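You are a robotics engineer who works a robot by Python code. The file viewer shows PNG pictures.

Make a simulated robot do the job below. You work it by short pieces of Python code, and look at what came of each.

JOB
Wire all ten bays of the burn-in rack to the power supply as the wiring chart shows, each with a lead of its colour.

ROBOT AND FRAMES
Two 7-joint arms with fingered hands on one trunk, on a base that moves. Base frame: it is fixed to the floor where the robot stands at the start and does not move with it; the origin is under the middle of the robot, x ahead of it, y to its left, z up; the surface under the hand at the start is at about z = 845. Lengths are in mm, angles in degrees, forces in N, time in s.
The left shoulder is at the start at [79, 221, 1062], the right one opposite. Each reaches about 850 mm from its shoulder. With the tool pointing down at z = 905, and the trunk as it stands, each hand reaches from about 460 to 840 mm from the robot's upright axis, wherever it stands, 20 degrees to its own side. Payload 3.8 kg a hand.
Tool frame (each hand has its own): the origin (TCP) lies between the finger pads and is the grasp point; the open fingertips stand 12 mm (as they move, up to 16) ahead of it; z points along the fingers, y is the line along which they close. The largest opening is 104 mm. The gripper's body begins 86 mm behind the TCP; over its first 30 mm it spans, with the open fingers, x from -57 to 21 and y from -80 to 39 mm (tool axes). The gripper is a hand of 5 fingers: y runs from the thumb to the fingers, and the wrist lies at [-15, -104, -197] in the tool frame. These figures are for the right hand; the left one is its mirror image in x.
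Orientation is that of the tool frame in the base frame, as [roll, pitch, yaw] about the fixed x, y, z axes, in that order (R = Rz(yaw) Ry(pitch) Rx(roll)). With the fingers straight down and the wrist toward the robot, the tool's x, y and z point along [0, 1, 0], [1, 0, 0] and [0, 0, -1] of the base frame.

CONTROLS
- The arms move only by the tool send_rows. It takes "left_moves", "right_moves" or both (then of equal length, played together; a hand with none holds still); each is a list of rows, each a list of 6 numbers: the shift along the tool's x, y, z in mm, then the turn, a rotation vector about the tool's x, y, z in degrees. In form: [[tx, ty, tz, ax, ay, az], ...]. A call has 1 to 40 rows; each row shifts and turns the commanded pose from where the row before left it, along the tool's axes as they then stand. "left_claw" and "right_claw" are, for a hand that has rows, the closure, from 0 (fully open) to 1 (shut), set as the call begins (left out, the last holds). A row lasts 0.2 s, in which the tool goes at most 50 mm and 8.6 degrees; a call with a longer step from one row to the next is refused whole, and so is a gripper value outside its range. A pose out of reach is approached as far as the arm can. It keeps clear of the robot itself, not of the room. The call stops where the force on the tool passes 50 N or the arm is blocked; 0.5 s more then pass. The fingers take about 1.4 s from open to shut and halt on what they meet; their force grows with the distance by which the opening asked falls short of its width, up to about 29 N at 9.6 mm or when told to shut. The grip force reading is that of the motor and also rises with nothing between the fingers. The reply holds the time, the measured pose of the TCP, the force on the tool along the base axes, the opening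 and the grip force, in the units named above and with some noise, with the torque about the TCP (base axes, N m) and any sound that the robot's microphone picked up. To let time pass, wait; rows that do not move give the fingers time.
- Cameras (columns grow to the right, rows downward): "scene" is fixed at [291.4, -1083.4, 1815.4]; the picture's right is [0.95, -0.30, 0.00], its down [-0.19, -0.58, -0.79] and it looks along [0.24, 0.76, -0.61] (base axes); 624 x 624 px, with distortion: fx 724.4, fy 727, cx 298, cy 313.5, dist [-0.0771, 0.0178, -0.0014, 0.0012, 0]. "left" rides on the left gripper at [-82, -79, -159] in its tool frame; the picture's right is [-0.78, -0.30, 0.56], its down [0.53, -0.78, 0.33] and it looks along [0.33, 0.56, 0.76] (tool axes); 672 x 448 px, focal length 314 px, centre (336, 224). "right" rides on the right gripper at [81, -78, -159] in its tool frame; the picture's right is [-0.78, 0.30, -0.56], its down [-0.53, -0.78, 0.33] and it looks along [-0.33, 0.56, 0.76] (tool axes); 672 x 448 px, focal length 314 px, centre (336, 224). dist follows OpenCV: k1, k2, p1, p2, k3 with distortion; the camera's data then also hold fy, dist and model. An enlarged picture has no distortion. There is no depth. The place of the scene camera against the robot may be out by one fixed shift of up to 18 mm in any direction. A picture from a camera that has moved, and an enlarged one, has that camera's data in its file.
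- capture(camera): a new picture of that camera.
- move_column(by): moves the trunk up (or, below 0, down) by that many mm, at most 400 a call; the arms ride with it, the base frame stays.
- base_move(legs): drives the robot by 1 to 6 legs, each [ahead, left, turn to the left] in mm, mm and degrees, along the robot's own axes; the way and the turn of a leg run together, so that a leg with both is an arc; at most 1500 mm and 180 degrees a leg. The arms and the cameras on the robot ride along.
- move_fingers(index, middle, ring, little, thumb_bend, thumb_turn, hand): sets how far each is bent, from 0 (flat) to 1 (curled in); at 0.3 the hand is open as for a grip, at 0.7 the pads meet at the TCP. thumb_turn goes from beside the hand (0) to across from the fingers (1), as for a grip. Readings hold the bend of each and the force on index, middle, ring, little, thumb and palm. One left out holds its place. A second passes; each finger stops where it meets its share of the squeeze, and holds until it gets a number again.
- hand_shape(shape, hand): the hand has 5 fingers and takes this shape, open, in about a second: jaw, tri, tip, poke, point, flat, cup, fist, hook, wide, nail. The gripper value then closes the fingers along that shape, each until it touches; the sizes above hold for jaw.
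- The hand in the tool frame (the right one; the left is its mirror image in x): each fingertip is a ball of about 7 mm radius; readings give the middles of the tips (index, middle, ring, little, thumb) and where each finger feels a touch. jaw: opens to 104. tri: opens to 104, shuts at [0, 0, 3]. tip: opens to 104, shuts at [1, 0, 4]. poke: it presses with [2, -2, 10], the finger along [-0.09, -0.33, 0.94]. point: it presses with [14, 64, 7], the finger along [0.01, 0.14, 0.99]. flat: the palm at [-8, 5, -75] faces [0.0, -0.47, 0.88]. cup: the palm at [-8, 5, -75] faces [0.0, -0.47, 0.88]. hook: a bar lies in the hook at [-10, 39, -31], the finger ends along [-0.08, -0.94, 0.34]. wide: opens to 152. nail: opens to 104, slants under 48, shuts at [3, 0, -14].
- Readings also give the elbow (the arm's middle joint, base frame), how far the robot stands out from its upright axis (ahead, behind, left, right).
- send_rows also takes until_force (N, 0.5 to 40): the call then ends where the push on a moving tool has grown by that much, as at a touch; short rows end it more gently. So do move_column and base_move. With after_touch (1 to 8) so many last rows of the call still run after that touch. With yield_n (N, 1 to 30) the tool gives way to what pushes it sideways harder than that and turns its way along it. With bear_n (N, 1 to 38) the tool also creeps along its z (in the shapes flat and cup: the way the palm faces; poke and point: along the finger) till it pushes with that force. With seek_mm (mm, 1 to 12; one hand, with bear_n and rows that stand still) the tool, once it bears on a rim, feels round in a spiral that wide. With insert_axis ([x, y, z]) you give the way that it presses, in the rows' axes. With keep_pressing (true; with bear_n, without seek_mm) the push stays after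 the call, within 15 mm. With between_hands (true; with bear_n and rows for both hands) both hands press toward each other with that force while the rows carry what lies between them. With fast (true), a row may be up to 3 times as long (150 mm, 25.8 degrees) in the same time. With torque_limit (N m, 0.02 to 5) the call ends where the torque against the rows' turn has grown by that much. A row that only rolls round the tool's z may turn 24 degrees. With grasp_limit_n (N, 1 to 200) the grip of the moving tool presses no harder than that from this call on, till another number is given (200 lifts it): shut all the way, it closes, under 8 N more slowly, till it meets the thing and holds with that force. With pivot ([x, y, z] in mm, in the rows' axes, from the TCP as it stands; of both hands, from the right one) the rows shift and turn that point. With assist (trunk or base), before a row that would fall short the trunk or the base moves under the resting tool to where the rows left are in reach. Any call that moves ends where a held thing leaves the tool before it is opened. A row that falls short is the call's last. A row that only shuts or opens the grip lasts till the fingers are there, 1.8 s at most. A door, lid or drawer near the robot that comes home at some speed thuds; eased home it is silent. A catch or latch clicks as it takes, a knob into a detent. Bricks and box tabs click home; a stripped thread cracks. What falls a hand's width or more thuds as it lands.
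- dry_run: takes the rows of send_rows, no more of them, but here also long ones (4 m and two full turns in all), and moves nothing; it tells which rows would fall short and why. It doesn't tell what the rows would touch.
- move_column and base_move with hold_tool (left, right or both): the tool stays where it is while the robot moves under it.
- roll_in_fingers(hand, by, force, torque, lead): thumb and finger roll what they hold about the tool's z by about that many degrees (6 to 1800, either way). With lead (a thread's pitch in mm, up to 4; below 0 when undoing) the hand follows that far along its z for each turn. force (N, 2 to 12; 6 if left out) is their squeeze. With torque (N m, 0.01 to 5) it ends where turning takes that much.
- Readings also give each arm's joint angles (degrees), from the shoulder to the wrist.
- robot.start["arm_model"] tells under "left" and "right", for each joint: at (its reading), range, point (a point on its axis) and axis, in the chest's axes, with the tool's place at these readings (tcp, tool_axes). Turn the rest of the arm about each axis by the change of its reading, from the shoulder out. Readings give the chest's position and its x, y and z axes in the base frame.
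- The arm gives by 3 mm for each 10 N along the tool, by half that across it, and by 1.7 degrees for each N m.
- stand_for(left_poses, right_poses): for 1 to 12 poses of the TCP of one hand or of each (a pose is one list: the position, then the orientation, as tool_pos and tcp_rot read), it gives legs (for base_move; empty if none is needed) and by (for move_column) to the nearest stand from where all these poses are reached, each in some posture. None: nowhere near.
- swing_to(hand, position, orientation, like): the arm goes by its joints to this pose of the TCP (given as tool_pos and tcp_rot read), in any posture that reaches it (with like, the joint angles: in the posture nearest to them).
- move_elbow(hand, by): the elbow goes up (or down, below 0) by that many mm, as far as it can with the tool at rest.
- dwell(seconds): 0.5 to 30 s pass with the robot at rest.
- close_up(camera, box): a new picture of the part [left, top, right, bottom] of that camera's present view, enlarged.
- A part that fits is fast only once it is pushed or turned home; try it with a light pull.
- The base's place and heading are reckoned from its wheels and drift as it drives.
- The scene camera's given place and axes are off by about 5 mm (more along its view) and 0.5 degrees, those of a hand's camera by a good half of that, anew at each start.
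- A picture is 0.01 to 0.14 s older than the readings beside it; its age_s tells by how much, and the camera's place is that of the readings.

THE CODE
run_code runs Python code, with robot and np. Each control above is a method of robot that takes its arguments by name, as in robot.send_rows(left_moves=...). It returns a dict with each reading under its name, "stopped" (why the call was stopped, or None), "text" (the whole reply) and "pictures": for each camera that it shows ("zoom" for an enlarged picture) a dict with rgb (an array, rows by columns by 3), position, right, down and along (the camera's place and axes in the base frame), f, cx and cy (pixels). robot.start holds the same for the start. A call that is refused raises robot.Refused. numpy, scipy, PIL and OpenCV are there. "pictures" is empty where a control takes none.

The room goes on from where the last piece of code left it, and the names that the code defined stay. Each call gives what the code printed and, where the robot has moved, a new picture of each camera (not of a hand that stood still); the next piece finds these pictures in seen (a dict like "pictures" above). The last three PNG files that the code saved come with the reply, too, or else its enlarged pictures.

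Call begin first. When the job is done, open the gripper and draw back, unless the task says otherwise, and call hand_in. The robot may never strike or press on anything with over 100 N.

Request:
begin()

```text
The code runs in /workdir/runs/start0.
time_s: 0.0
left_tool_pos: [591.4, 74.1, 1274.0]
left_tcp_rot: [179.9, 0.0, 90.0]
left_ft_force: [-0.2, 0.7, 0.5]
left_wrist_torque: [-0.04, 0.02, 0.02]
left_width: 103.7
left_grip_force: 0.1
left_shape: jaw
left_bend: [0.3, 0.3, 0.3, 0.3, 0.3, 0.97]
left_finger forces: [0.0, 0.0, 0.0, 0.0, 0.0, 0.0]
left_fingertips: [[-6.1, 58.1, 3.3], [11.2, 59.2, 4.2], [28.6, 59.8, -0.3], [42.8, 57.2, -19.0], [-0.1, -59.0, 1.7]]
left_joint angles: [129.1, 1.9, -36.9, 46.7, 40.9, -115.1, 27.2]
left_elbow: [333.5, 212.3, 1206.9]
right_tool_pos: [438.6, -359.4, 1276.0]
right_tcp_rot: [180.0, 0.1, 90.0]
right_ft_force: [0.4, 0.3, -0.2]
right_wrist_torque: [0.0, 0.02, -0.02]
right_width: 103.6
right_grip_force: 0.0
right_shape: jaw
right_bend: [0.3, 0.3, 0.3, 0.3, 0.3, 0.97]
right_finger forces: [0.0, 0.0, 0.1, 0.0, 0.0, 0.1]
right_fingertips: [[6.2, 57.4, 3.1], [-11.3, 59.5, 3.9], [-28.1, 59.0, -0.8], [-42.9, 56.6, -18.6], [0.6, -58.8, 1.9]]
right_joint angles: [150.6, 60.2, -73.5, 81.8, -88.7, 115.2, -157.4]
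right_elbow: [188.5, -460.9, 1190.1]
trunk travel left (down, up): [-150.0, 306.0]
robot x, y, heading: [3.1, 3.8, 0.2]
stands out: [668.0, 316.0, 295.0, 527.0]
chest position: [41.1, 0.4, 1071.7]
chest axes: [[0.97, 0.0, -0.243], [0.0, 1.0, 0.0001], [0.243, -0.0001, 0.97]]
at 0 s; pictures: scene, right, left
```

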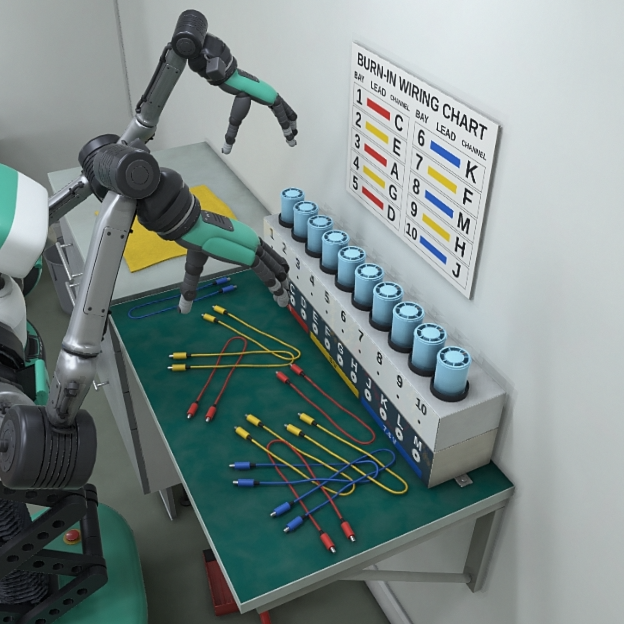

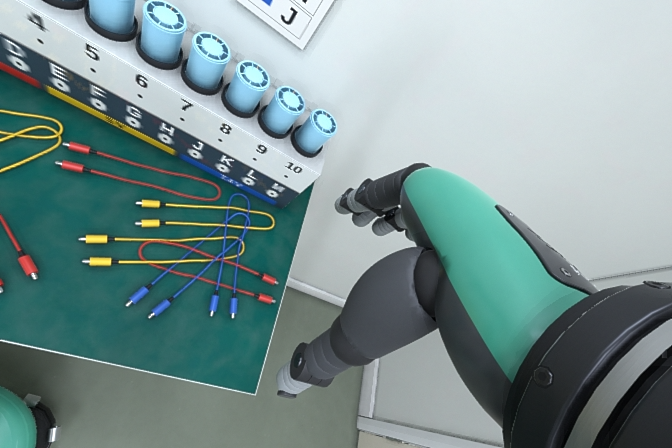

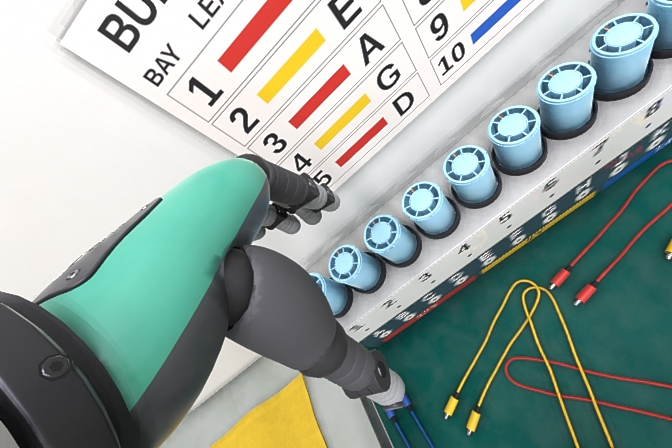

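```python
import json
print(robot.start.keys())
print(robot.start['arm_model'])
for k,v in robot.start['pictures'].items():
    print(k,{a:b for a,b in v.items() if a!='rgb'})
r=robot.close_up(camera='scene',box=[330,30,520,310])
r=robot.close_up(camera='scene',box=[250,180,520,500])
r=robot.close_up(camera='scene',box=[200,350,440,590])
print({a:b for a,b in r['pictures']['zoom'].items() if a!='rgb'}, r['pictures']['zoom']['rgb'].shape)
```

```text
dict_keys(['stopped', 'text', 'time_s', 'left_tool_pos', 'left_tcp_rot', 'left_ft_force', 'left_wrist_torque', 'left_width', 'left_grip_force', 'left_shape', 'left_bend', 'left_finger forces', 'left_fingertips', 'left_joint angles', 'left_elbow', 'right_tool_pos', 'right_tcp_rot', 'right_ft_force', 'right_wrist_torque', 'right_width', 'right_grip_force', 'right_shape', 'right_bend', 'right_finger forces', 'right_fingertips', 'right_joint angles', 'right_elbow', 'trunk travel left (down, up)', 'robot x, y, heading', 'stands out', 'chest position', 'chest axes', 'pictures', 'arm_model'])
{'left': {'at': [129.09, 1.9, -36.88, 46.65, 40.87, -115.08, 27.15], 'range': [[-66.0, 170.0], [-23.0, 147.0], [-147.0, 147.0], [2.0, 144.0], [-164.0, 164.0], [-115.0, 115.0], [-172.0, 172.0]], 'point': [[39.6, 152.2, 0.2], [39.6, 221.2, 0.2], [107.6, 224.1, 55.4], [251.6, 213.2, 203.0], [296.8, 182.7, 297.4], [336.2, 90.5, 496.7], [379.0, 90.5, 462.1]], 'axis': [[0.0, -1.0, 0.0001], [-0.6307, 0.0001, 0.776], [-0.7756, -0.0333, -0.6304], [0.3992, -0.7995, -0.4489], [-0.1767, 0.4133, -0.8933], [-0.2869, -0.8898, -0.3549], [-0.7778, 0.0001, 0.6285]], 'slides': [False, False, False, False, False, False, False], 'tcp': [485.4, 75.5, 330.7], 'tool_axes': [[0.0001, 1.0, 0.0], [0.97, 0.0, 0.2429], [0.2429, 0.0, -0.97]]}, 'right': {'at': [150.58, 60.23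, -73.49, 81.83, -88.67, 115.16, -157.41], 'range': [[-66.0, 170.0], [-23.0, 147.0], [-147.0, 147.0], [2.0, 144.0], [-164.0, 164.0], [-115.0, 115.0], [-172.0, 172.0]], 'point': [[39.6, -152.0, 0.2], [39.6, -221.0, 0.2], [61.0, -297.1, 38.1], [115.5, -460.4, 152.1], [142.4, -451.3, 257.4], [185.6, -373.7, 462.0], [228.4, -373.8, 427.4]], 'axis': [[0.0, -1.0, 0.0001], [0.8712, -0.0001, -0.491], [0.2437, -0.868, 0.4326], [-0.9564, -0.141, 0.2558], [0.194, 0.3479, 0.9172], [-0.2404, 0.9233, -0.2994], [0.7784, -0.0009, -0.6278]], 'slides': [False, False, False, False, False, False, False], 'tcp': [335.0, -358.9, 296.1], 'tool_axes': [[0.0008, 1.0, -0.0004], [0.9698, -0.0007, 0.2438], [0.2438, -0.0006, -0.9698]]}}
scene {'position': array([  291.4, -1083.4,  1815.4]), 'right': array([ 0.9526, -0.3041,  0.    ]), 'down': array([-0.1854, -0.5808, -0.7926]), 'along': array([ 0.2411,  0.7551, -0.6097]), 'f': 724.4, 'cx': 298.0, 'cy': 313.5, 'fy': 727.0, 'dist': array([-0.0771,  0.0178, -0.0014,  0.0012,  0.    ]), 'model': 'radial', 'age_s': 0.031}
right {'position': array([ 360.6, -279.5, 1437.2]), 'right': array([ 0.2953, -0.7766,  0.5565]), 'down': array([-0.7763, -0.5346, -0.3342]), 'along': array([ 0.557 , -0.3333, -0.7607]), 'f': 314.0, 'cx': 336.0, 'cy': 224.0, 'age_s': 0.022}
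left {'position': array([ 514.7,   -6.5, 1433. ]), 'right': array([-0.2954, -0.776 , -0.5573]), 'down': array([-0.7769,  0.5346, -0.3324]), 'along': array([ 0.5559,  0.3348, -0.7608]), 'f': 314.0, 'cx': 336.0, 'cy': 224.0, 'age_s': 0.037}
{'position': array([  291.4, -1083.4,  1815.4]), 'right': array([ 0.9526, -0.3041,  0.    ]), 'down': array([-0.1854, -0.5808, -0.7926]), 'along': array([ 0.2411,  0.7551, -0.6097]), 'f': 1856.9, 'cx': 255.1, 'cy': -93.4, 'age_s': 0.031} (624, 624, 3)
at 0 s; pictures: 002_zoom.png, 003_zoom.png, 004_zoom.png
```

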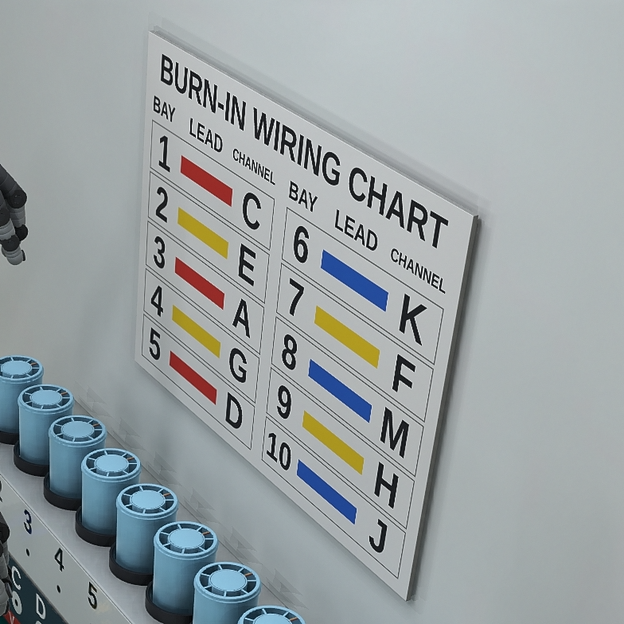

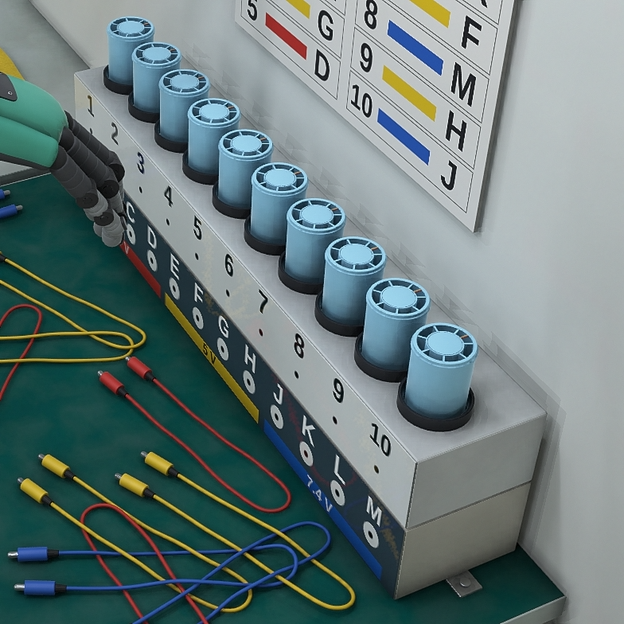

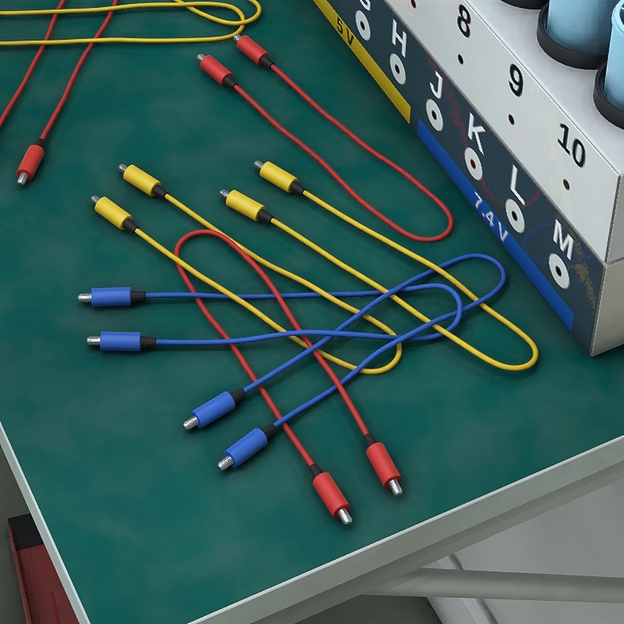

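```python
import numpy as np, cv2, time
from scipy.spatial.transform import Rotation as Rot
from PIL import Image
np.set_printoptions(precision=2,suppress=True,linewidth=160)
def ray(c,u,v):
    fy=c.get('fy',c['f'])
    if 'dist' in c:
        K=np.array([[c['f'],0,c['cx']],[0,fy,c['cy']],[0,0,1.]])
        x,y=cv2.undistortPoints(np.array([[[u,v]]],float),K,np.array(c['dist'],float))[0,0]
    else:
        x=(u-c['cx'])/c['f'];y=(v-c['cy'])/fy
    d=np.array(c['right'])*x+np.array(c['down'])*y+np.array(c['along'])
    return np.array(c['position'],float),d/np.linalg.norm(d)
def onplane(c,u,v,val,ax=2):
    o,d=ray(c,u,v);return o+d*(val-o[ax])/d[ax]
def proj(c,P):
    q=np.array(P,float)-c['position'];x=q@c['right']/(q@c['along']);y=q@c['down']/(q@c['along'])
    if 'dist' in c:
        k1,k2,p1,p2,k3=c['dist'];r2=x*x+y*y;s=1+k1*r2+k2*r2*r2
        x,y=x*s+2*p1*x*y+p2*(r2+2*x*x),y*s+p1*(r2+2*y*y)+2*p2*x*y
    return np.array([c['f']*x+c['cx'],c.get('fy',c['f'])*y+c['cy']])
def tri(rays):
    A=np.zeros((3,3));b=np.zeros(3)
    for o,d in rays:
        M=np.eye(3)-np.outer(d,d);A+=M;b+=M@o
    P=np.linalg.solve(A,b)
    return P,[float(np.linalg.norm(np.cross(P-o,d))) for o,d in rays]
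S0=robot.start['pictures']
z1=robot.close_up(camera='right',box=[60,120,320,340])['pictures']['zoom']
z2=robot.close_up(camera='scene',box=[110,250,330,470])['pictures']['zoom']
z3=robot.close_up(camera='left',box=[340,180,672,448])['pictures']['zoom']
print(z1['rgb'].shape,z3['rgb'].shape)
print(tri([ray(S0['scene'],241,612),ray(S0['right'],256,393)]))
print(tri([ray(S0['scene'],422,425),ray(S0['right'],289,177)]))
print(tri([ray(S0['scene'],416,456),ray(S0['right'],272,194)]))
print(tri([ray(S0['scene'],334,551),ray(S0['right'],274,302)]))
```

```text
(448, 672, 3) (448, 672, 3)
(array([ 390.1 , -518.01,  826.09]), [6.595055924161004, 6.595055924161057])
(array([ 735.76, -362.56,  958.24]), [3.4360038304920955, 3.436003830492338])
(array([ 733.79, -361.54,  881.81]), [2.820615751784911, 2.820615751785082])
(array([ 547.21, -473.07,  846.72]), [2.652266311451212, 2.6522663114511973])
at 0 s; pictures: 005_zoom.png, 006_zoom.png, 007_zoom.png
```

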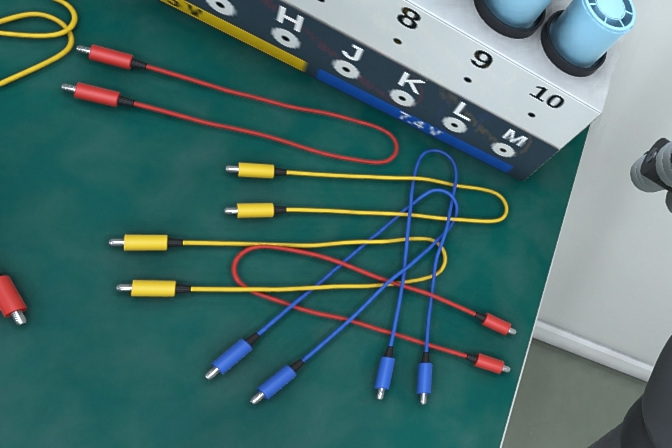

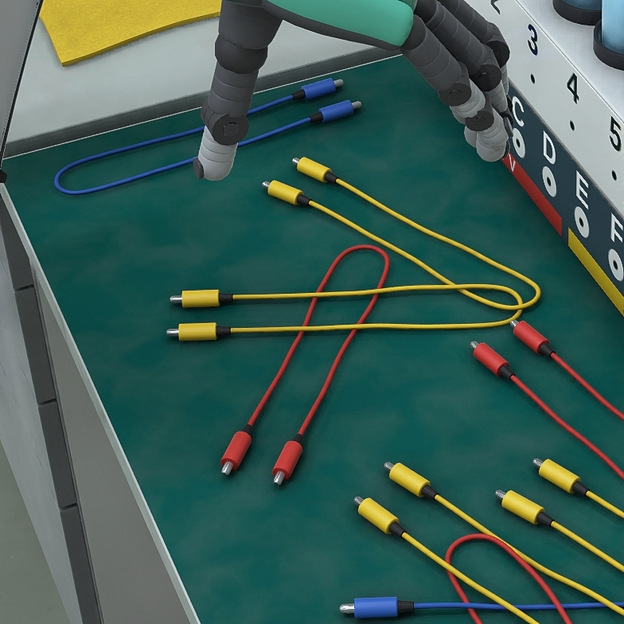

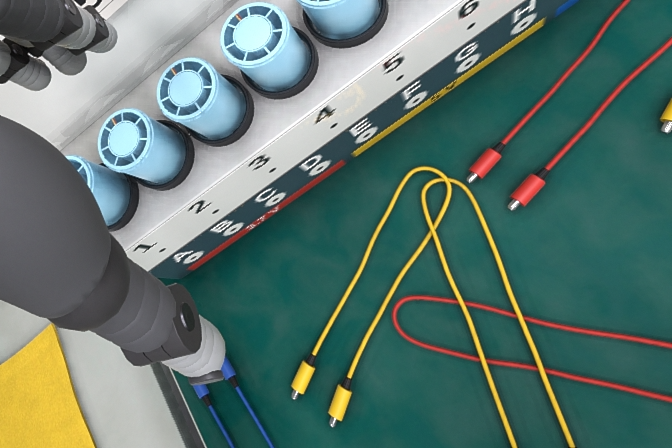

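```python
def projN(c,P):
    q=P-c['position'];z=q@c['along'];x=q@c['right']/z;y=q@c['down']/z
    if 'dist' in c:
        k1,k2,p1,p2,k3=c['dist'];r2=x*x+y*y;s=1+k1*r2+k2*r2*r2
        x,y=x*s+2*p1*x*y+p2*(r2+2*x*x),y*s+p1*(r2+2*y*y)+2*p2*x*y
    u=c['f']*x+c['cx'];v=c.get('fy',c['f'])*y+c['cy']
    u=np.where(z>0,u,-1e4)
    return u.astype(np.float32),v.astype(np.float32)
def topview(c,z=850,xr=(370,800),yr=(-560,440),s=1.2,grid=50):
    # image right=-y, image down=-x
    W=int((yr[1]-yr[0])*s);H=int((xr[1]-xr[0])*s)
    Y,X=np.meshgrid(yr[1]-np.arange(W)/s,xr[1]-np.arange(H)/s)
    P=np.stack([X,Y,np.full_like(X,z)],-1)
    u,v=projN(c,P)
    im=cv2.remap(np.ascontiguousarray(c['rgb']),u,v,cv2.INTER_CUBIC)
    if grid:
        for y in np.arange(np.ceil(yr[0]/grid)*grid,yr[1],grid):
            px=int(round((yr[1]-y)*s));cv2.line(im,(px,0),(px,8),(255,255,255),1);cv2.putText(im,str(int(y)),(px-14,20),0,0.35,(255,255,0),1)
            for x in np.arange(np.ceil(xr[0]/grid)*grid,xr[1],grid):
                py=int(round((xr[1]-x)*s));cv2.circle(im,(px,py),1,(255,255,255),-1)
        for x in np.arange(np.ceil(xr[0]/grid)*grid,xr[1],grid):
            py=int(round((xr[1]-x)*s));cv2.putText(im,str(int(x)),(2,py+4),0,0.35,(255,255,0),1)
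    return im
def frontview(c,x=735,zr=(830,1050),yr=(-440,300),s=1.6,grid=50):
    W=int((yr[1]-yr[0])*s);H=int((zr[1]-zr[0])*s)
    Y,Z=np.meshgrid(yr[1]-np.arange(W)/s,zr[1]-np.arange(H)/s)
    P=np.stack([np.full_like(Y,x),Y,Z],-1)
    u,v=projN(c,P)
    im=cv2.remap(np.ascontiguousarray(c['rgb']),u,v,cv2.INTER_CUBIC)
    if grid:
        for y in np.arange(np.ceil(yr[0]/grid)*grid,yr[1],grid):
            px=int(round((yr[1]-y)*s));cv2.line(im,(px,0),(px,8),(255,0,255),1);cv2.putText(im,str(int(y)),(px-14,20),0,0.35,(255,0,255),1)
        for z in np.arange(np.ceil(zr[0]/grid)*grid,zr[1],grid):
            py=int(round((zr[1]-z)*s));cv2.line(im,(0,py),(8,py),(255,0,255),1);cv2.putText(im,str(int(z)),(10,py+4),0,0.35,(255,0,255),1)
    return im
def save(im,n): Image.fromarray(im).save(n)
save(np.vstack([topview(S0['scene']),topview(S0['right'])]),'a.png')
save(topview(S0['left']),'b.png')
save(np.vstack([frontview(S0[k]) for k in ['scene','right','left']]),'c.png')
```

```text
at 0 s; pictures: a.png, b.png, c.png
```

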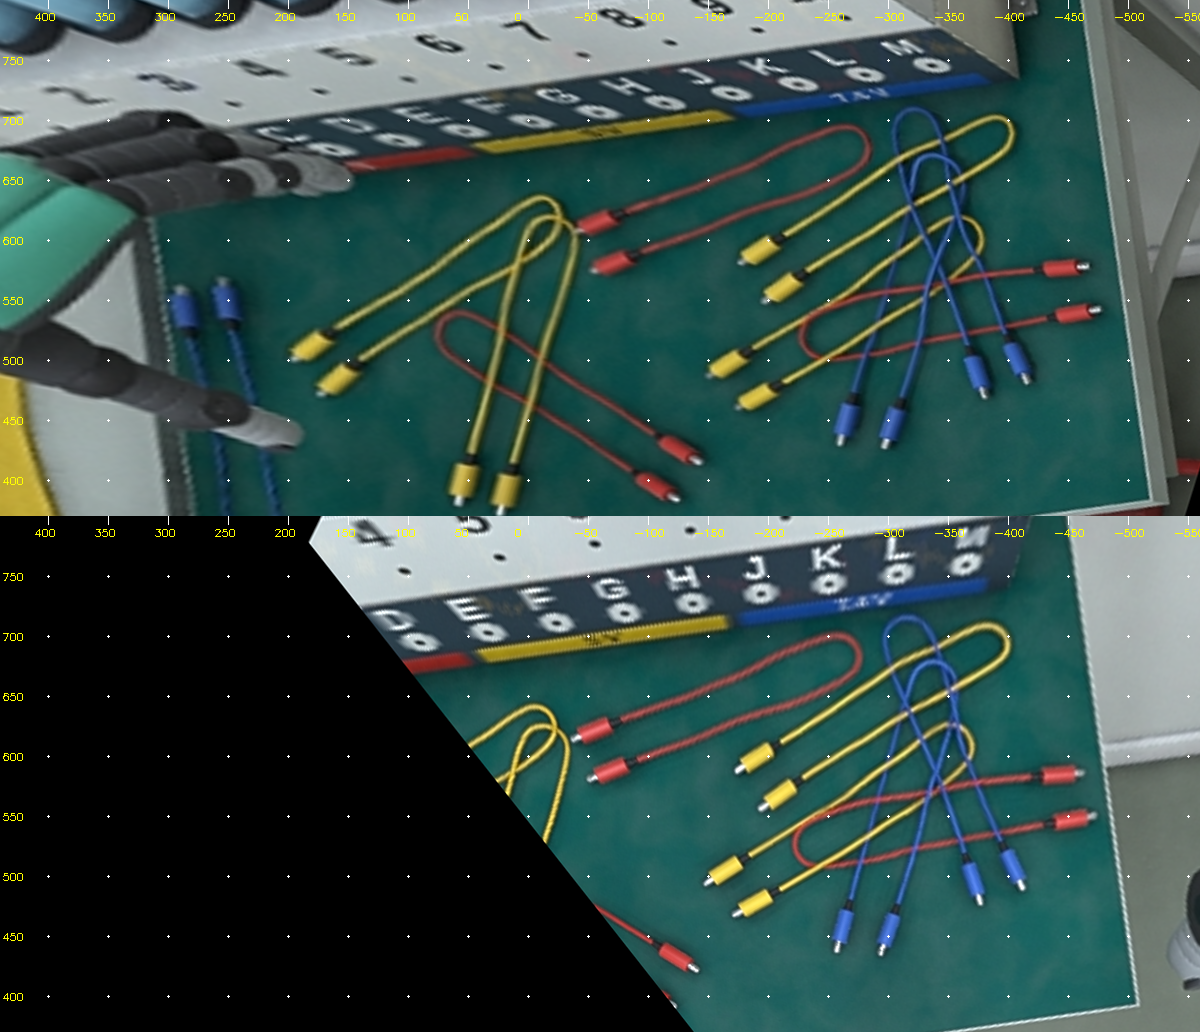

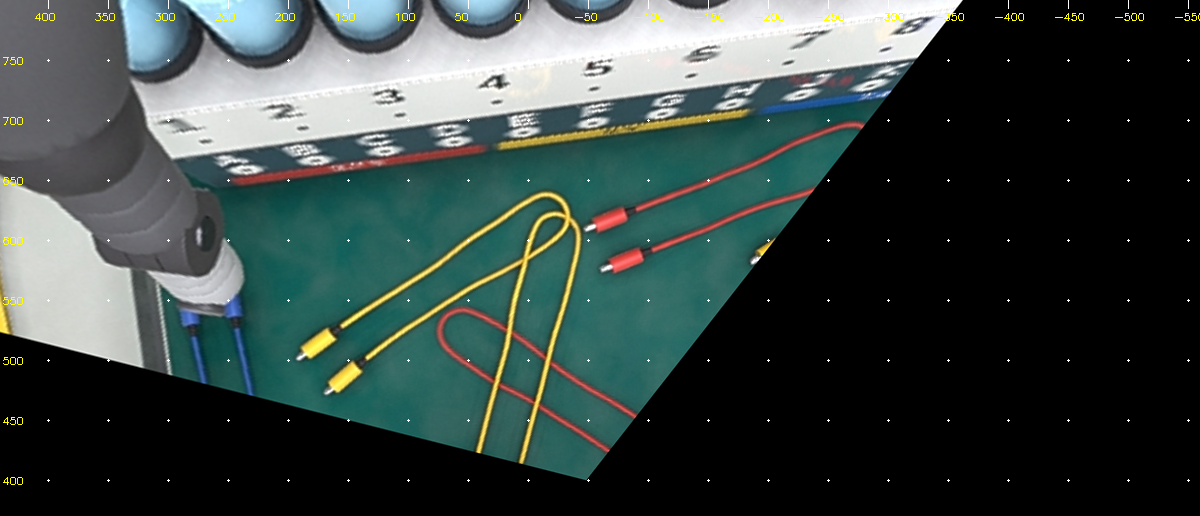

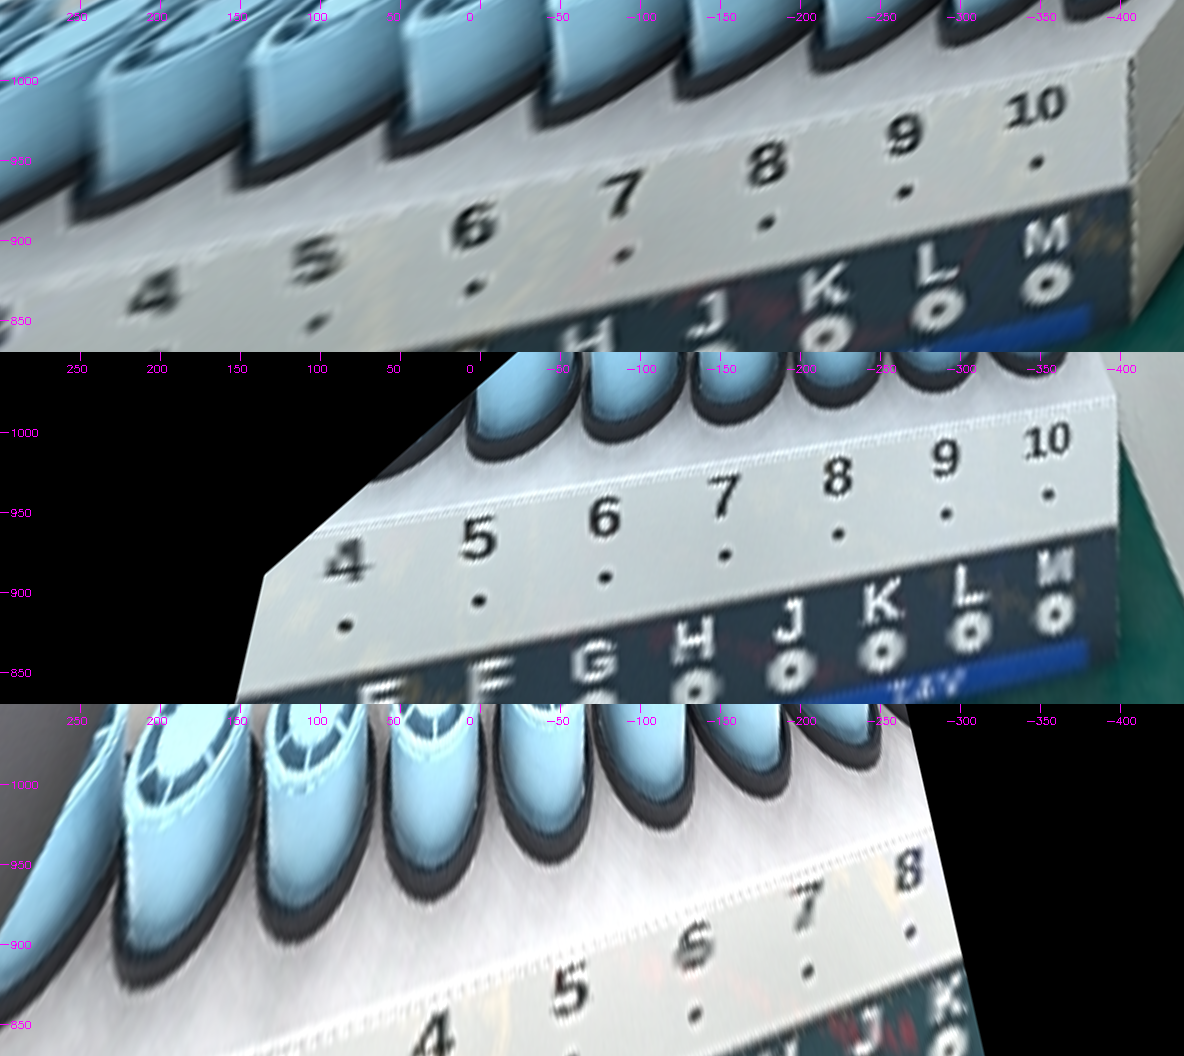

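```python
def show(r,h,keys=('tool_pos','tcp_rot','ft_force','width','grip_force','bend','fingertips')):
    print('stopped:',r.get('stopped'),'t',r.get('time_s'))
    for k in keys: print('  ',k,r.get(h+'_'+k))
for sh in ['tip','tri','nail']:
    r=robot.hand_shape(shape=sh,hand='right')
    print(sh); show(r,'right',('width','bend','fingertips'))
    for cl in [0.7,0.85]:
        r=robot.send_rows(right_moves=[[0]*6],right_claw=cl)
        print(cl); show(r,'right',('width','bend','fingertips'))
    z=robot.close_up(camera='scene',box=[150,180,330,330])['pictures']['zoom']
    save(np.hstack([z['rgb'][:448],r['pictures']['right']['rgb']]),sh+'.png')
print(r['text'])
```

```text
tip
stopped: None t 0.9
   width 103.2
   bend [0.31, 0.9, 0.92, 0.92, 0.3, 0.97]
   fingertips [[-0.2, 57.6, 3.1], [-8.5, -2.7, -42.7], [-25.4, -6.9, -50.7], [-36.6, -9.6, -55.7], [0.6, -58.8, 1.9]]
0.7
stopped: None t 2.8
   width 32.5
   bend [0.58, 0.93, 0.95, 0.96, 0.58, 1.0]
   fingertips [[0.3, 21.8, 4.5], [-9.4, -4.2, -47.1], [-25.2, -7.7, -55.2], [-36.1, -7.9, -62.2], [-0.5, -23.3, 3.7]]
0.85
stopped: None t 4.5
   width 15.6
   bend [0.65, 0.93, 0.95, 0.96, 0.64, 1.0]
   fingertips [[0.9, 13.8, 2.8], [-9.4, -4.2, -47.1], [-25.2, -7.7, -55.2], [-36.7, -8.1, -61.3], [0.1, -15.5, 3.4]]
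Traceback (most recent call last):
  File "code4", line 12, in <module>
    save(np.hstack([z['rgb'][:448],r['pictures']['right']['rgb']]),sh+'.png')
                                   ~~~~~~~~~~~~~^^^^^^^^^
KeyError: 'right'
at 4 s; pictures: scene, right, 011_zoom.png
```

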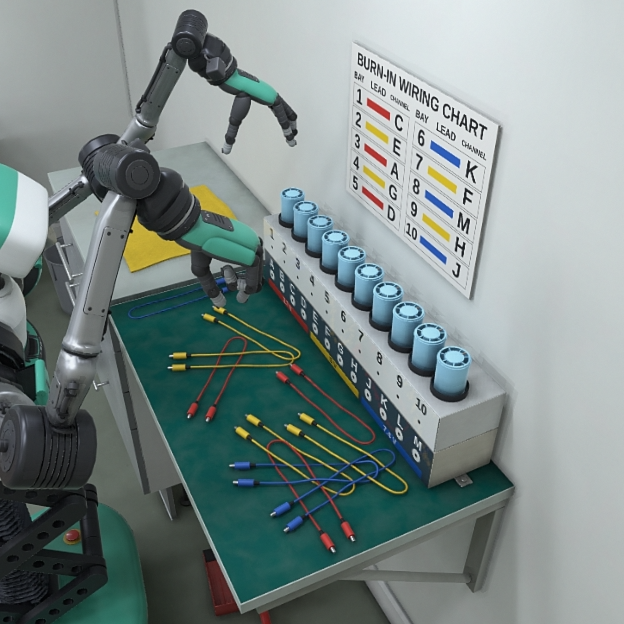

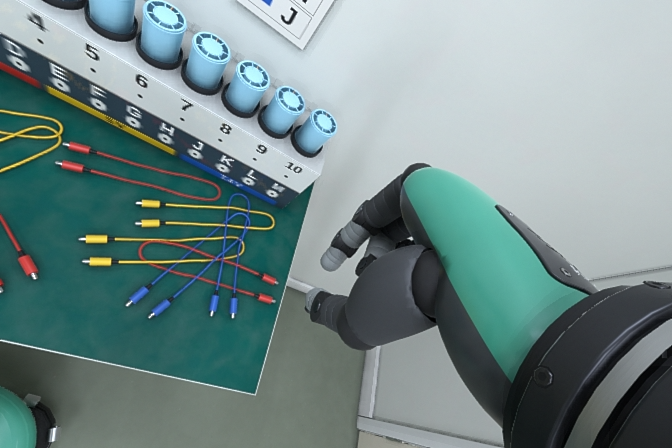

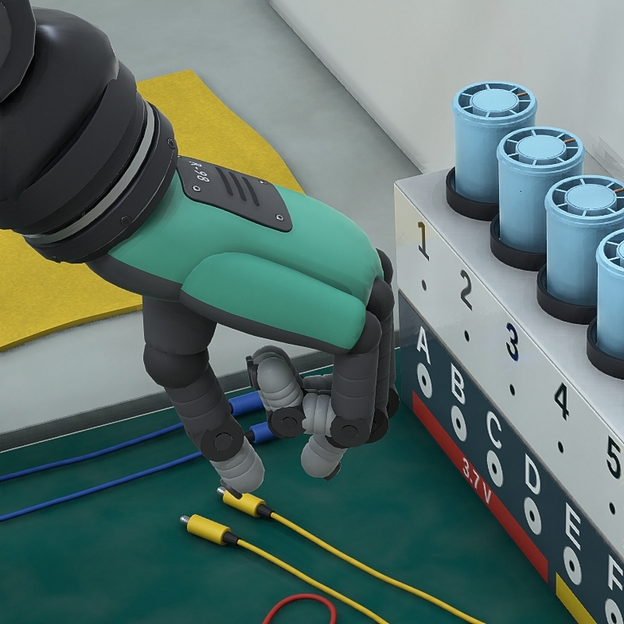

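```python
ims=[]
for sh in ['tri','nail','tip']:
    r=robot.hand_shape(shape=sh,hand='right')
    print(sh); show(r,'right',('width','bend','fingertips'))
    for cl in [0.7,0.85]:
        r=robot.send_rows(right_moves=[[0]*6],right_claw=cl)
        print(cl); show(r,'right',('width','bend','fingertips'))
    z=robot.close_up(camera='scene',box=[180,230,280,330])['pictures']['zoom']
    z2=robot.close_up(camera='right',box=[250,180,460,370])['pictures']['zoom']
    ims.append(np.vstack([cv2.resize(z['rgb'],(400,400)),cv2.resize(z2['rgb'],(400,267))]))
save(np.hstack(ims),'a.png')
print(r['text'])
```

```text
tri
stopped: None t 5.4
   width 94.7
   bend [0.31, 0.34, 0.95, 0.96, 0.35, 0.98]
   fingertips [[7.1, 57.9, 3.0], [-9.4, 54.1, 4.3], [-24.4, -7.0, -55.0], [-36.7, -8.1, -61.3], [-0.5, -58.5, 1.4]]
0.7
stopped: None t 7.3
   width 29.5
   bend [0.58, 0.58, 0.95, 0.96, 0.59, 1.0]
   fingertips [[7.3, 22.8, 3.0], [-9.3, 22.5, 4.4], [-24.4, -7.0, -55.0], [-35.4, -7.8, -61.7], [0.4, -23.6, 3.0]]
0.85
stopped: None t 8.4
   width 14.2
   bend [0.64, 0.64, 0.95, 0.96, 0.65, 1.0]
   fingertips [[8.4, 14.1, 4.6], [-9.1, 15.3, 3.8], [-24.4, -7.0, -55.0], [-36.8, -8.1, -60.8], [-0.3, -16.1, 3.6]]
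nail
stopped: None t 9.3
   width 92.9
   bend [0.32, 0.91, 0.95, 0.96, 0.33, 0.98]
   fingertips [[1.2, 57.5, 3.5], [-9.5, -5.0, -44.0], [-24.4, -7.0, -55.0], [-36.8, -8.1, -60.8], [-0.2, -58.7, 1.9]]
0.7
stopped: None t 11.6
   width 32.1
   bend [0.7, 0.93, 0.95, 0.96, 0.5, 1.0]
   fingertips [[2.4, 23.0, -14.1], [-8.8, -2.9, -47.2], [-24.4, -7.0, -55.0], [-36.8, -7.9, -62.1], [2.6, -23.2, -14.9]]
0.85
stopped: None t 12.9
   width 15.0
   bend [0.73, 0.93, 0.95, 0.96, 0.5, 1.0]
   fingertips [[2.4, 13.9, -13.8], [-9.3, -4.2, -48.0], [-24.8, -7.1, -55.9], [-36.8, -7.9, -62.1], [2.1, -15.4, -16.4]]
tip
stopped: None t 13.8
   width 92.7
   bend [0.33, 0.93, 0.95, 0.96, 0.33, 0.97]
   fingertips [[-0.3, 56.1, 3.3], [-9.5, -2.7, -47.3], [-25.1, -7.0, -55.2], [-36.8, -7.9, -62.1], [1.6, -58.8, 2.4]]
0.7
stopped: None t 15.8
   width 31.5
   bend [0.58, 0.93, 0.95, 0.96, 0.58, 1.0]
   fingertips [[-0.1, 22.3, 3.5], [-9.1, -3.8, -46.5], [-25.1, -7.0, -55.2], [-36.0, -8.6, -60.9], [0.1, -24.0, 3.1]]
0.85
stopped: None t 17.1
   width 17.0
   bend [0.65, 0.93, 0.95, 0.96, 0.64, 1.0]
   fingertips [[1.0, 14.2, 2.9], [-9.1, -3.8, -46.5], [-25.1, -7.0, -55.2], [-37.5, -7.8, -62.3], [0.6, -15.4, 1.4]]
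time_s: 17.1
left_tool_pos: [591.4, 74.1, 1274.0]
left_tcp_rot: [179.9, 0.0, 90.0]
left_ft_force: [-0.2, 0.7, -0.6]
left_mean force: [0.09, -0.05, -0.04]
left_wrist_torque: [0.02, -0.03, -0.01]
left_width: 103.7
left_grip_force: 0.0
left_shape: jaw
left_bend: [0.3, 0.3, 0.3, 0.3, 0.3, 0.97]
left_finger forces: [0.0, 0.0, 0.1, 0.0, 0.1, 0.0]
left_fingertips: [[-6.1, 58.1, 3.3], [11.2, 59.2, 4.2], [28.6, 59.8, -0.3], [42.8, 57.2, -19.0], [-0.1, -59.0, 1.7]]
left_joint angles: [129.1, 1.9, -36.9, 46.7, 40.9, -115.1, 27.2]
left_elbow: [333.5, 212.3, 1206.9]
right_tool_pos: [438.6, -359.4, 1276.0]
right_tcp_rot: [180.0, 0.1, 90.0]
right_ft_force: [-1.2, -0.2, -0.2]
right_mean force: [0.03, 0.01, -0.13]
right_wrist_torque: [-0.02, 0.01, -0.01]
right_width: 17.0
right_grip_force: 0.0
right_shape: tip
right_bend: [0.65, 0.93, 0.95, 0.96, 0.64, 1.0]
right_finger forces: [0.0, 0.0, 0.0, 0.1, 0.0, 0.0]
right_fingertips: [[1.0, 14.2, 2.9], [-9.1, -3.8, -46.5], [-25.1, -7.0, -55.2], [-37.5, -7.8, -62.3], [0.6, -15.4, 1.4]]
right_joint angles: [150.6, 60.2, -73.5, 81.8, -88.7, 115.2, -157.4]
right_elbow: [189.4, -459.6, 1192.9]
right joints allow a turn about the tool's z of: [20.0, -10.0]
trunk travel left (down, up): [-150.0, 306.0]
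robot x, y, heading: [3.1, 3.8, 0.2]
stands out: [668.0, 316.0, 295.0, 527.0]
chest position: [41.1, 0.4, 1071.7]
chest axes: [[0.97, 0.0, -0.243], [0.0, 1.0, 0.0001], [0.243, -0.0001, 0.97]]
at 17 s; pictures: scene, a.png
```

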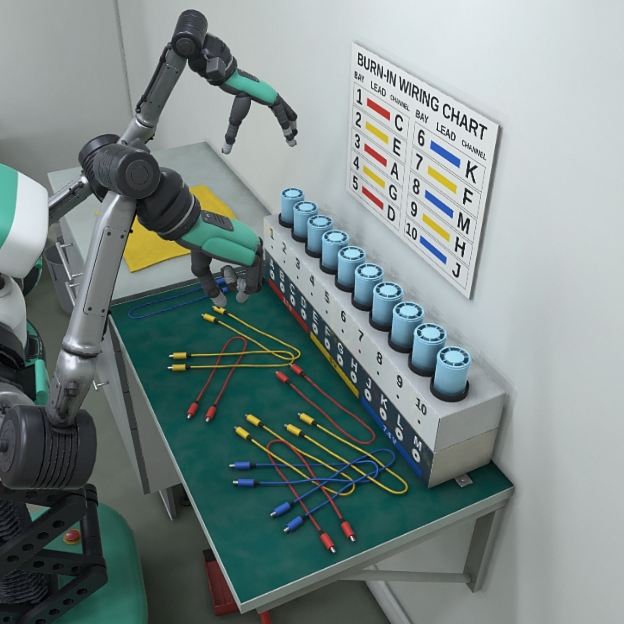

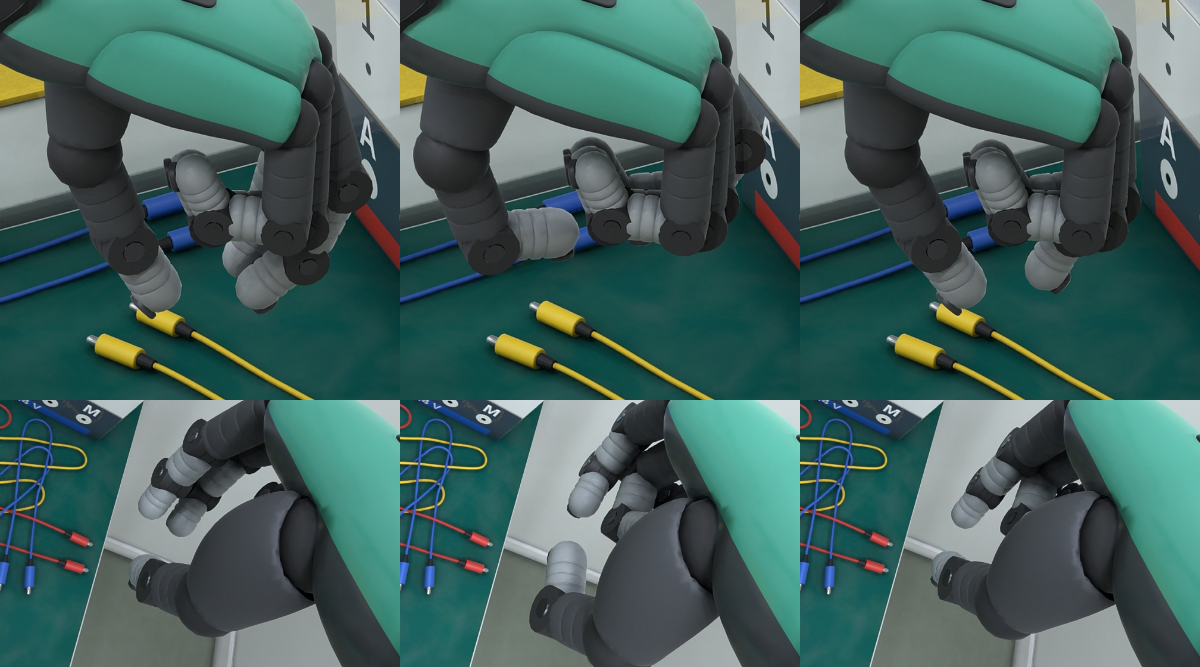

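```python
AM=robot.start['arm_model']
ST={'r':r}
def upd(r):
    if 'right_tool_pos' in r or 'left_tool_pos' in r:
        d=dict(ST['r']); d.update(r); ST['r']=d
    return r
def Rof(e): return Rot.from_euler('xyz',e,degrees=True).as_matrix()
def eul(R): return Rot.from_matrix(R).as_euler('xyz',degrees=True)
def rv(v): return Rot.from_rotvec(np.array(v,float),degrees=True).as_matrix()
def logR(R): return Rot.from_matrix(R).as_rotvec(degrees=True)
def pose(h,r=None):
    r=r or ST['r']; return np.array(r[h+'_tool_pos'],float),Rof(r[h+'_tcp_rot'])
def chest(r=None):
    r=r or ST['r']; A=np.array(r['chest axes'],float).T
    u,s,vt=np.linalg.svd(A); return np.array(r['chest position'],float),u@vt
def joints(h): return np.array(ST['r'][h+'_joint angles'],float)
MD={}
for h in ['left','right']:
    m=AM[h];ax=np.array(m['axis']);ax/=np.linalg.norm(ax,axis=1)[:,None]
    A=np.array(m['tool_axes']).T;u,s,vt=np.linalg.svd(A)
    K=[np.array([[0,-a[2],a[1]],[a[2],0,-a[0]],[-a[1],a[0],0]]) for a in ax]
    MD[h]=dict(at=np.array(m['at']),rng=np.array(m['range']),pt=np.array(m['point']),ax=ax,tcp=np.array(m['tcp']),R0=u@vt,K=K,K2=[k@k for k in K])
I3=np.eye(3)
def fk(h,q,ch=None):
    m=MD[h];cp,cR=ch or chest();R=cR.copy();p=cp.copy();pts=[];axs=[]
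    d=np.radians(q-m['at'])
    for i in range(7):
        pts.append(p+R@m['pt'][i]);axs.append(R@m['ax'][i])
        Ri=I3+np.sin(d[i])*m['K'][i]+(1-np.cos(d[i]))*m['K2'][i]
        p=p+R@(m['pt'][i]-Ri@m['pt'][i]);R=R@Ri
    return p+R@m['tcp'],R@m['R0'],np.array(pts),np.array(axs)
def ik(h,p,R,q0,ch=None,it=60,marg=3,center=0.0):
    m=MD[h];q=np.array(q0,float);lo=m['rng'][:,0]+marg;hi=m['rng'][:,1]-marg;ch=ch or chest()
    q=np.clip(q,lo,hi);mid=(lo+hi)/2;half=(hi-lo)/2
    for k in range(it):
        pp,RR,pts,axs=fk(h,q,ch)
        w=cv2.Rodrigues(R@RR.T)[0].ravel()
        e=np.r_[p-pp,200*w]
        if np.linalg.norm(e)<0.3 and (center==0 or k>it*0.5): break
        J=np.vstack([np.cross(axs,pp-pts).T,200*axs.T])
        free=np.ones(7)
        for _ in range(2):
            Jf=J*free;Ji=Jf.T@np.linalg.inv(Jf@Jf.T+60*np.eye(6))
            dq=Ji@e
            if center and k<it*0.5:
                g=-center*((q-mid)/half)**5*free;dq=dq+g-Ji@(Jf@g)
            bad=((q<=lo+1e-6)&(dq<0))|((q>=hi-1e-6)&(dq>0))
            if not bad.any():break
            free[bad]=0
        dq=np.degrees(dq);dq*=min(1,20/max(1e-9,np.abs(dq).max()))
        q=np.clip(q+dq,lo,hi)
    return q,float(np.linalg.norm(e))
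def margin(h,q):
    g=MD[h]['rng'];return float(np.minimum(q-g[:,0],g[:,1]-q).min())
for h in ['left','right']:
    pp,RR,pts,_=fk(h,joints(h));print(pp,eul(RR),pose(h)[0],pts[3],pts[5])
# rough rack frame
def rackR(yaw):
    c,s=np.cos(np.radians(yaw)),np.sin(np.radians(yaw));return np.array([[c,-s,0],[s,c,0],[0,0,1]])
def graspR(h,yaw,th,opt='A',roll=0):
    # plug axis (pin direction) at heading yaw; tool z tilted th from straight down toward the pin. A: camera side toward the pin
    a=rackR(yaw)[:,0];dn=np.array([0,0,-1.]);t=np.radians(th)
    z=np.cos(t)*dn+np.sin(t)*a;f=np.cos(t)*a-np.sin(t)*dn
    s=(1 if h=='right' else -1)*(1 if opt=='A' else -1)
    x=s*f;y=np.cross(z,x)
    return rv(a*roll)@np.stack([x,y,z],1)
rng=np.random.default_rng(0)
def iks(h,p,R,ch=None,n=12):
    out=[]
    for i in range(n):
        g=MD[h]['rng'];q0=g[:,0]+(g[:,1]-g[:,0])*rng.uniform(0.15,0.85,7)
        q,e=ik(h,p,R,q0,ch,it=70,center=0.3)
        if e<1.5 and not any(np.abs(q-o).max()<25 for o in out): out.append(q)
    return sorted(out,key=lambda q:-margin(h,q))
t=time.time()
for opt in 'AB':
  for P in [(720,-360,885),(680,-100,885),(640,220,885)]:
    s=iks('right',np.array(P,float),graspR('right',8,35,opt))
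    print(opt,P,[(np.round(q).astype(int).tolist(),round(margin('right',q)),np.round(fk('right',q)[2][3]).tolist()) for q in s[:3]])
print(time.time()-t)
z=robot.close_up(camera='scene',box=[160,0,320,160])
```

```text
[ 592.09   75.67 1274.68] [179.99  -0.    90.  ] [ 591.4   74.1 1274. ] [ 334.47  213.57 1207.53] [ 487.64   90.65 1471.92]
[ 437.96 -358.57 1277.59] [179.97   0.05  89.92] [ 438.6 -359.4 1276. ] [ 190.14 -459.92 1191.26] [ 333.41 -373.25 1474.86]
A (720, -360, 885) [([91, 49, -75, 83, 33, -82, 128], 33, [288.0, -423.0, 1022.0]), ([110, 50, -102, 83, -135, 76, -44], 29, [291.0, -424.0, 1077.0]), ([57, 2, 6, 83, -30, -84, 78], 25, [301.0, -236.0, 870.0])]
A (680, -100, 885) [([118, 16, -113, 82, -120, 91, -18], 24, [361.0, -277.0, 1122.0]), ([58, -8, -26, 82, -35, -104, 105], 11, [298.0, -165.0, 875.0]), ([55, -17, -17, 82, 133, 99, -81], 6, [281.0, -126.0, 871.0])]
A (640, 220, 885) []
B (720, -360, 885) [([92, 39, -53, 33, 107, -82, -122], 31, [319.0, -387.0, 1029.0]), ([97, 41, -71, 33, -58, 78, 56], 31, [317.0, -392.0, 1043.0]), ([88, 36, -37, 33, -87, 85, 58], 30, [323.0, -379.0, 1018.0])]
B (680, -100, 885) [([89, 40, -68, 79, -81, 55, 101], 60, [316.0, -386.0, 1009.0]), ([84, 38, -61, 79, 94, -58, -79], 57, [315.0, -381.0, 993.0]), ([67, 23, -28, 79, 69, -77, -82], 38, [314.0, -322.0, 918.0])]
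B (640, 220, 885) [([113, -6, -107, 56, -70, 31, 128], 17, [365.0, -163.0, 1100.0]), ([93, -6, -73, 56, 72, -50, -51], 17, [363.0, -163.0, 1015.0])]
2.6259422302246094
at 17 s; pictures: 029_zoom.png
```

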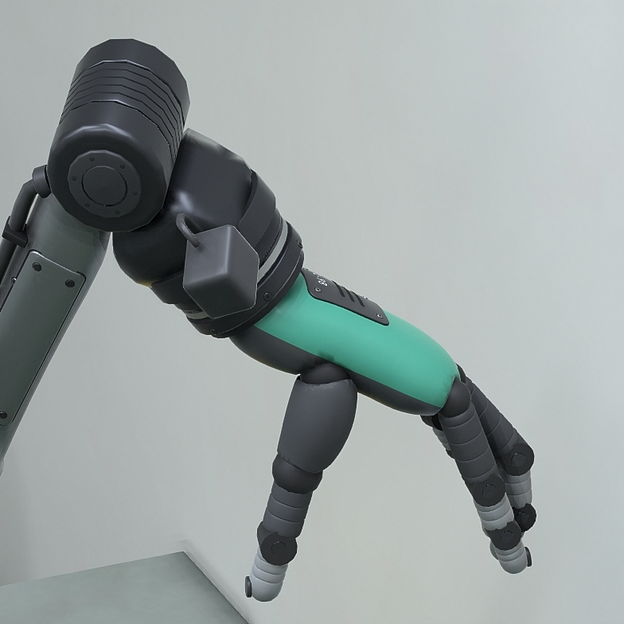

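```python
RK=dict(o=np.array([692.,-70.,0.]),yaw=8.0,zt=845.)
def torack(P): return (np.asarray(P)-RK['o'])@rackR(RK['yaw'])
def fromrack(Q): return RK['o']+np.asarray(Q,float)@rackR(RK['yaw']).T
CAM={}
for h in ['left','right']:
    p,R=pose(h,robot.start);c=S0[h]
    Rc=np.stack([c['right'],c['down'],c['along']],1);u,s,vt=np.linalg.svd(Rc)
    CAM[h]=dict(p=R.T@(c['position']-p),R=R.T@(u@vt))
    print(h,CAM[h])
def handspheres(h):
    s=1 if h=='right' else -1
    L=[([0,24,3],8),([0,-24,3],8),([3,42,-20],10),([0,-40,-20],11),([8,50,-45],11),([10,35,-80],14),([-10,35,-80],14),([-45,28,-80],14),([-45,25,-35],11),([-28,28,-30],11),([-10,30,-26],11),([-42,0,-35],10),([0,-50,-55],15),([3,-50,-85],20),
       ([-15,-5,-100],40),([-15,-45,-125],45),([-15,-75,-160],45),([-15,-104,-197],55)]
    P=np.array([l[0] for l in L],float);P[:,0]*=s;r=[l[1] for l in L]
    c=CAM[h];P=np.vstack([P,c['p']-12*c['R'][:,2]]);r.append(28)
    return P,np.array(r,float)
HS={h:handspheres(h) for h in ['left','right']}
def boxd(Q,lo,hi):
    d=np.maximum(np.array(lo)-Q,Q-np.array(hi));return np.linalg.norm(np.maximum(d,0),axis=-1)+np.minimum(d.max(-1),0)
def envd(P):
    Q=torack(P)
    return np.minimum.reduce([boxd(Q,[-400,-420,700],[200,1200,RK['zt']]),boxd(Q,[0,-345,800],[130,345,1017]),boxd(Q,[22,-335,800],[95,335,1100]),125-Q[...,0],boxd(Q,[-420,385,700],[200,1200,RK['zt']+15])])
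def armspheres(h,q,ch=None):
    p,R,pts,_=fk(h,q,ch);P,r=HS[h];W=p+P@R.T
    e,w,s=pts[3],pts[5],pts[1]
    A=np.array([s+(e-s)*t for t in (0.5,0.75,1)]+[e+(w-e)*t for t in (0.2,0.4,0.6,0.8)])
    return np.vstack([W,A]),np.r_[r,[50,50,58,48,42,40,40]]
def clear(h,q,ch=None,skip=0):
    P,r=armspheres(h,q,ch);return float((envd(P)-r)[skip:].min())
def other(h): return 'left' if h=='right' else 'right'
def armarm(h,q,qo=None):
    P,r=armspheres(h,q);P2,r2=armspheres(other(h),joints(other(h)) if qo is None else qo)
    return float((np.linalg.norm(P[:,None]-P2[None],axis=-1)-r[:,None]-r2[None]).min())
def rows_between(p0,R0,p1,R1,step=30,astep=7,nmin=1):
    w=logR(R0.T@R1);n=int(max(nmin,np.ceil(np.linalg.norm(p1-p0)/step),np.ceil(np.linalg.norm(w)/astep)))
    rows=[];R=R0
    for i in range(n):
        rows.append([float(x) for x in np.r_[R.T@(p1-p0)/n,w/n]]);R=R@rv(w/n)
    return rows
def send(h,rows,claw=None,**kw):
    a={h+'_moves':rows}
    if claw is not None:a[h+'_claw']=claw
    return upd(robot.send_rows(**a,**kw))
def lookpose(h,c,t,roll=0):
    c=np.array(c,float);a=np.array(t,float)-c;a/=np.linalg.norm(a)
    rt=np.cross(a,[0,0,1.]);rt/=np.linalg.norm(rt);dn=np.cross(a,rt)
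    Rc=rv(a*roll)@np.stack([rt,dn,a],1);R=Rc@CAM[h]['R'].T
    return c-R@CAM[h]['p'],R
r=upd(robot.move_column(by=120));print(r['text'])
```

```text
left {'p': array([ -80.6 ,  -76.42, -159.13]), 'R': array([[-0.78,  0.53,  0.33],
       [-0.3 , -0.78,  0.55],
       [ 0.56,  0.33,  0.76]])}
right {'p': array([  79.62,  -78.  , -161.34]), 'R': array([[-0.78, -0.53, -0.33],
       [ 0.3 , -0.78,  0.56],
       [-0.56,  0.34,  0.76]])}
time_s: 19.1
left_tool_pos: [592.2, 74.6, 1391.3]
left_tcp_rot: [179.9, 0.3, 89.9]
left_ft_force: [-0.1, 0.9, 0.2]
left_wrist_torque: [0.0, 0.03, 0.01]
left_width: 103.7
left_grip_force: 0.0
left_shape: jaw
left_bend: [0.3, 0.3, 0.3, 0.3, 0.3, 0.97]
left_finger forces: [0.1, 0.0, 0.0, 0.0, 0.1, 0.0]
left_fingertips: [[-6.1, 58.1, 3.3], [11.2, 59.2, 4.2], [28.6, 59.8, -0.3], [42.8, 57.2, -19.0], [-0.1, -59.0, 1.7]]
left_joint angles: [121.3, -6.1, -23.1, 30.9, 22.7, -107.5, 18.0]
left_elbow: [287.4, 175.7, 1346.0]
right_tool_pos: [438.3, -359.7, 1395.2]
right_tcp_rot: [-179.9, 0.0, 89.9]
right_ft_force: [0.7, 0.0, 0.3]
right_wrist_torque: [-0.02, 0.0, -0.02]
right_width: 18.0
right_grip_force: 0.0
right_shape: tip
right_bend: [0.64, 0.93, 0.95, 0.96, 0.64, 1.0]
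right_finger forces: [0.0, 0.1, 0.0, 0.0, 0.1, 0.0]
right_fingertips: [[0.7, 15.4, 2.7], [-9.1, -3.8, -46.5], [-25.1, -7.0, -55.2], [-37.5, -7.8, -62.3], [0.3, -15.7, 2.9]]
right_joint angles: [129.6, 55.8, -61.7, 77.7, -97.6, 115.0, -160.1]
right_elbow: [182.3, -444.1, 1311.2]
trunk travel left (down, up): [-270.0, 186.0]
robot x, y, heading: [3.1, 3.8, 0.2]
stands out: [669.0, 316.0, 295.0, 518.0]
chest position: [-3.1, -1.5, 1197.9]
chest axes: [[0.9956, 0.0, -0.0937], [0.0, 1.0, 0.0001], [0.0937, -0.0001, 0.9956]]
at 19 s; pictures: scene, right, left
```

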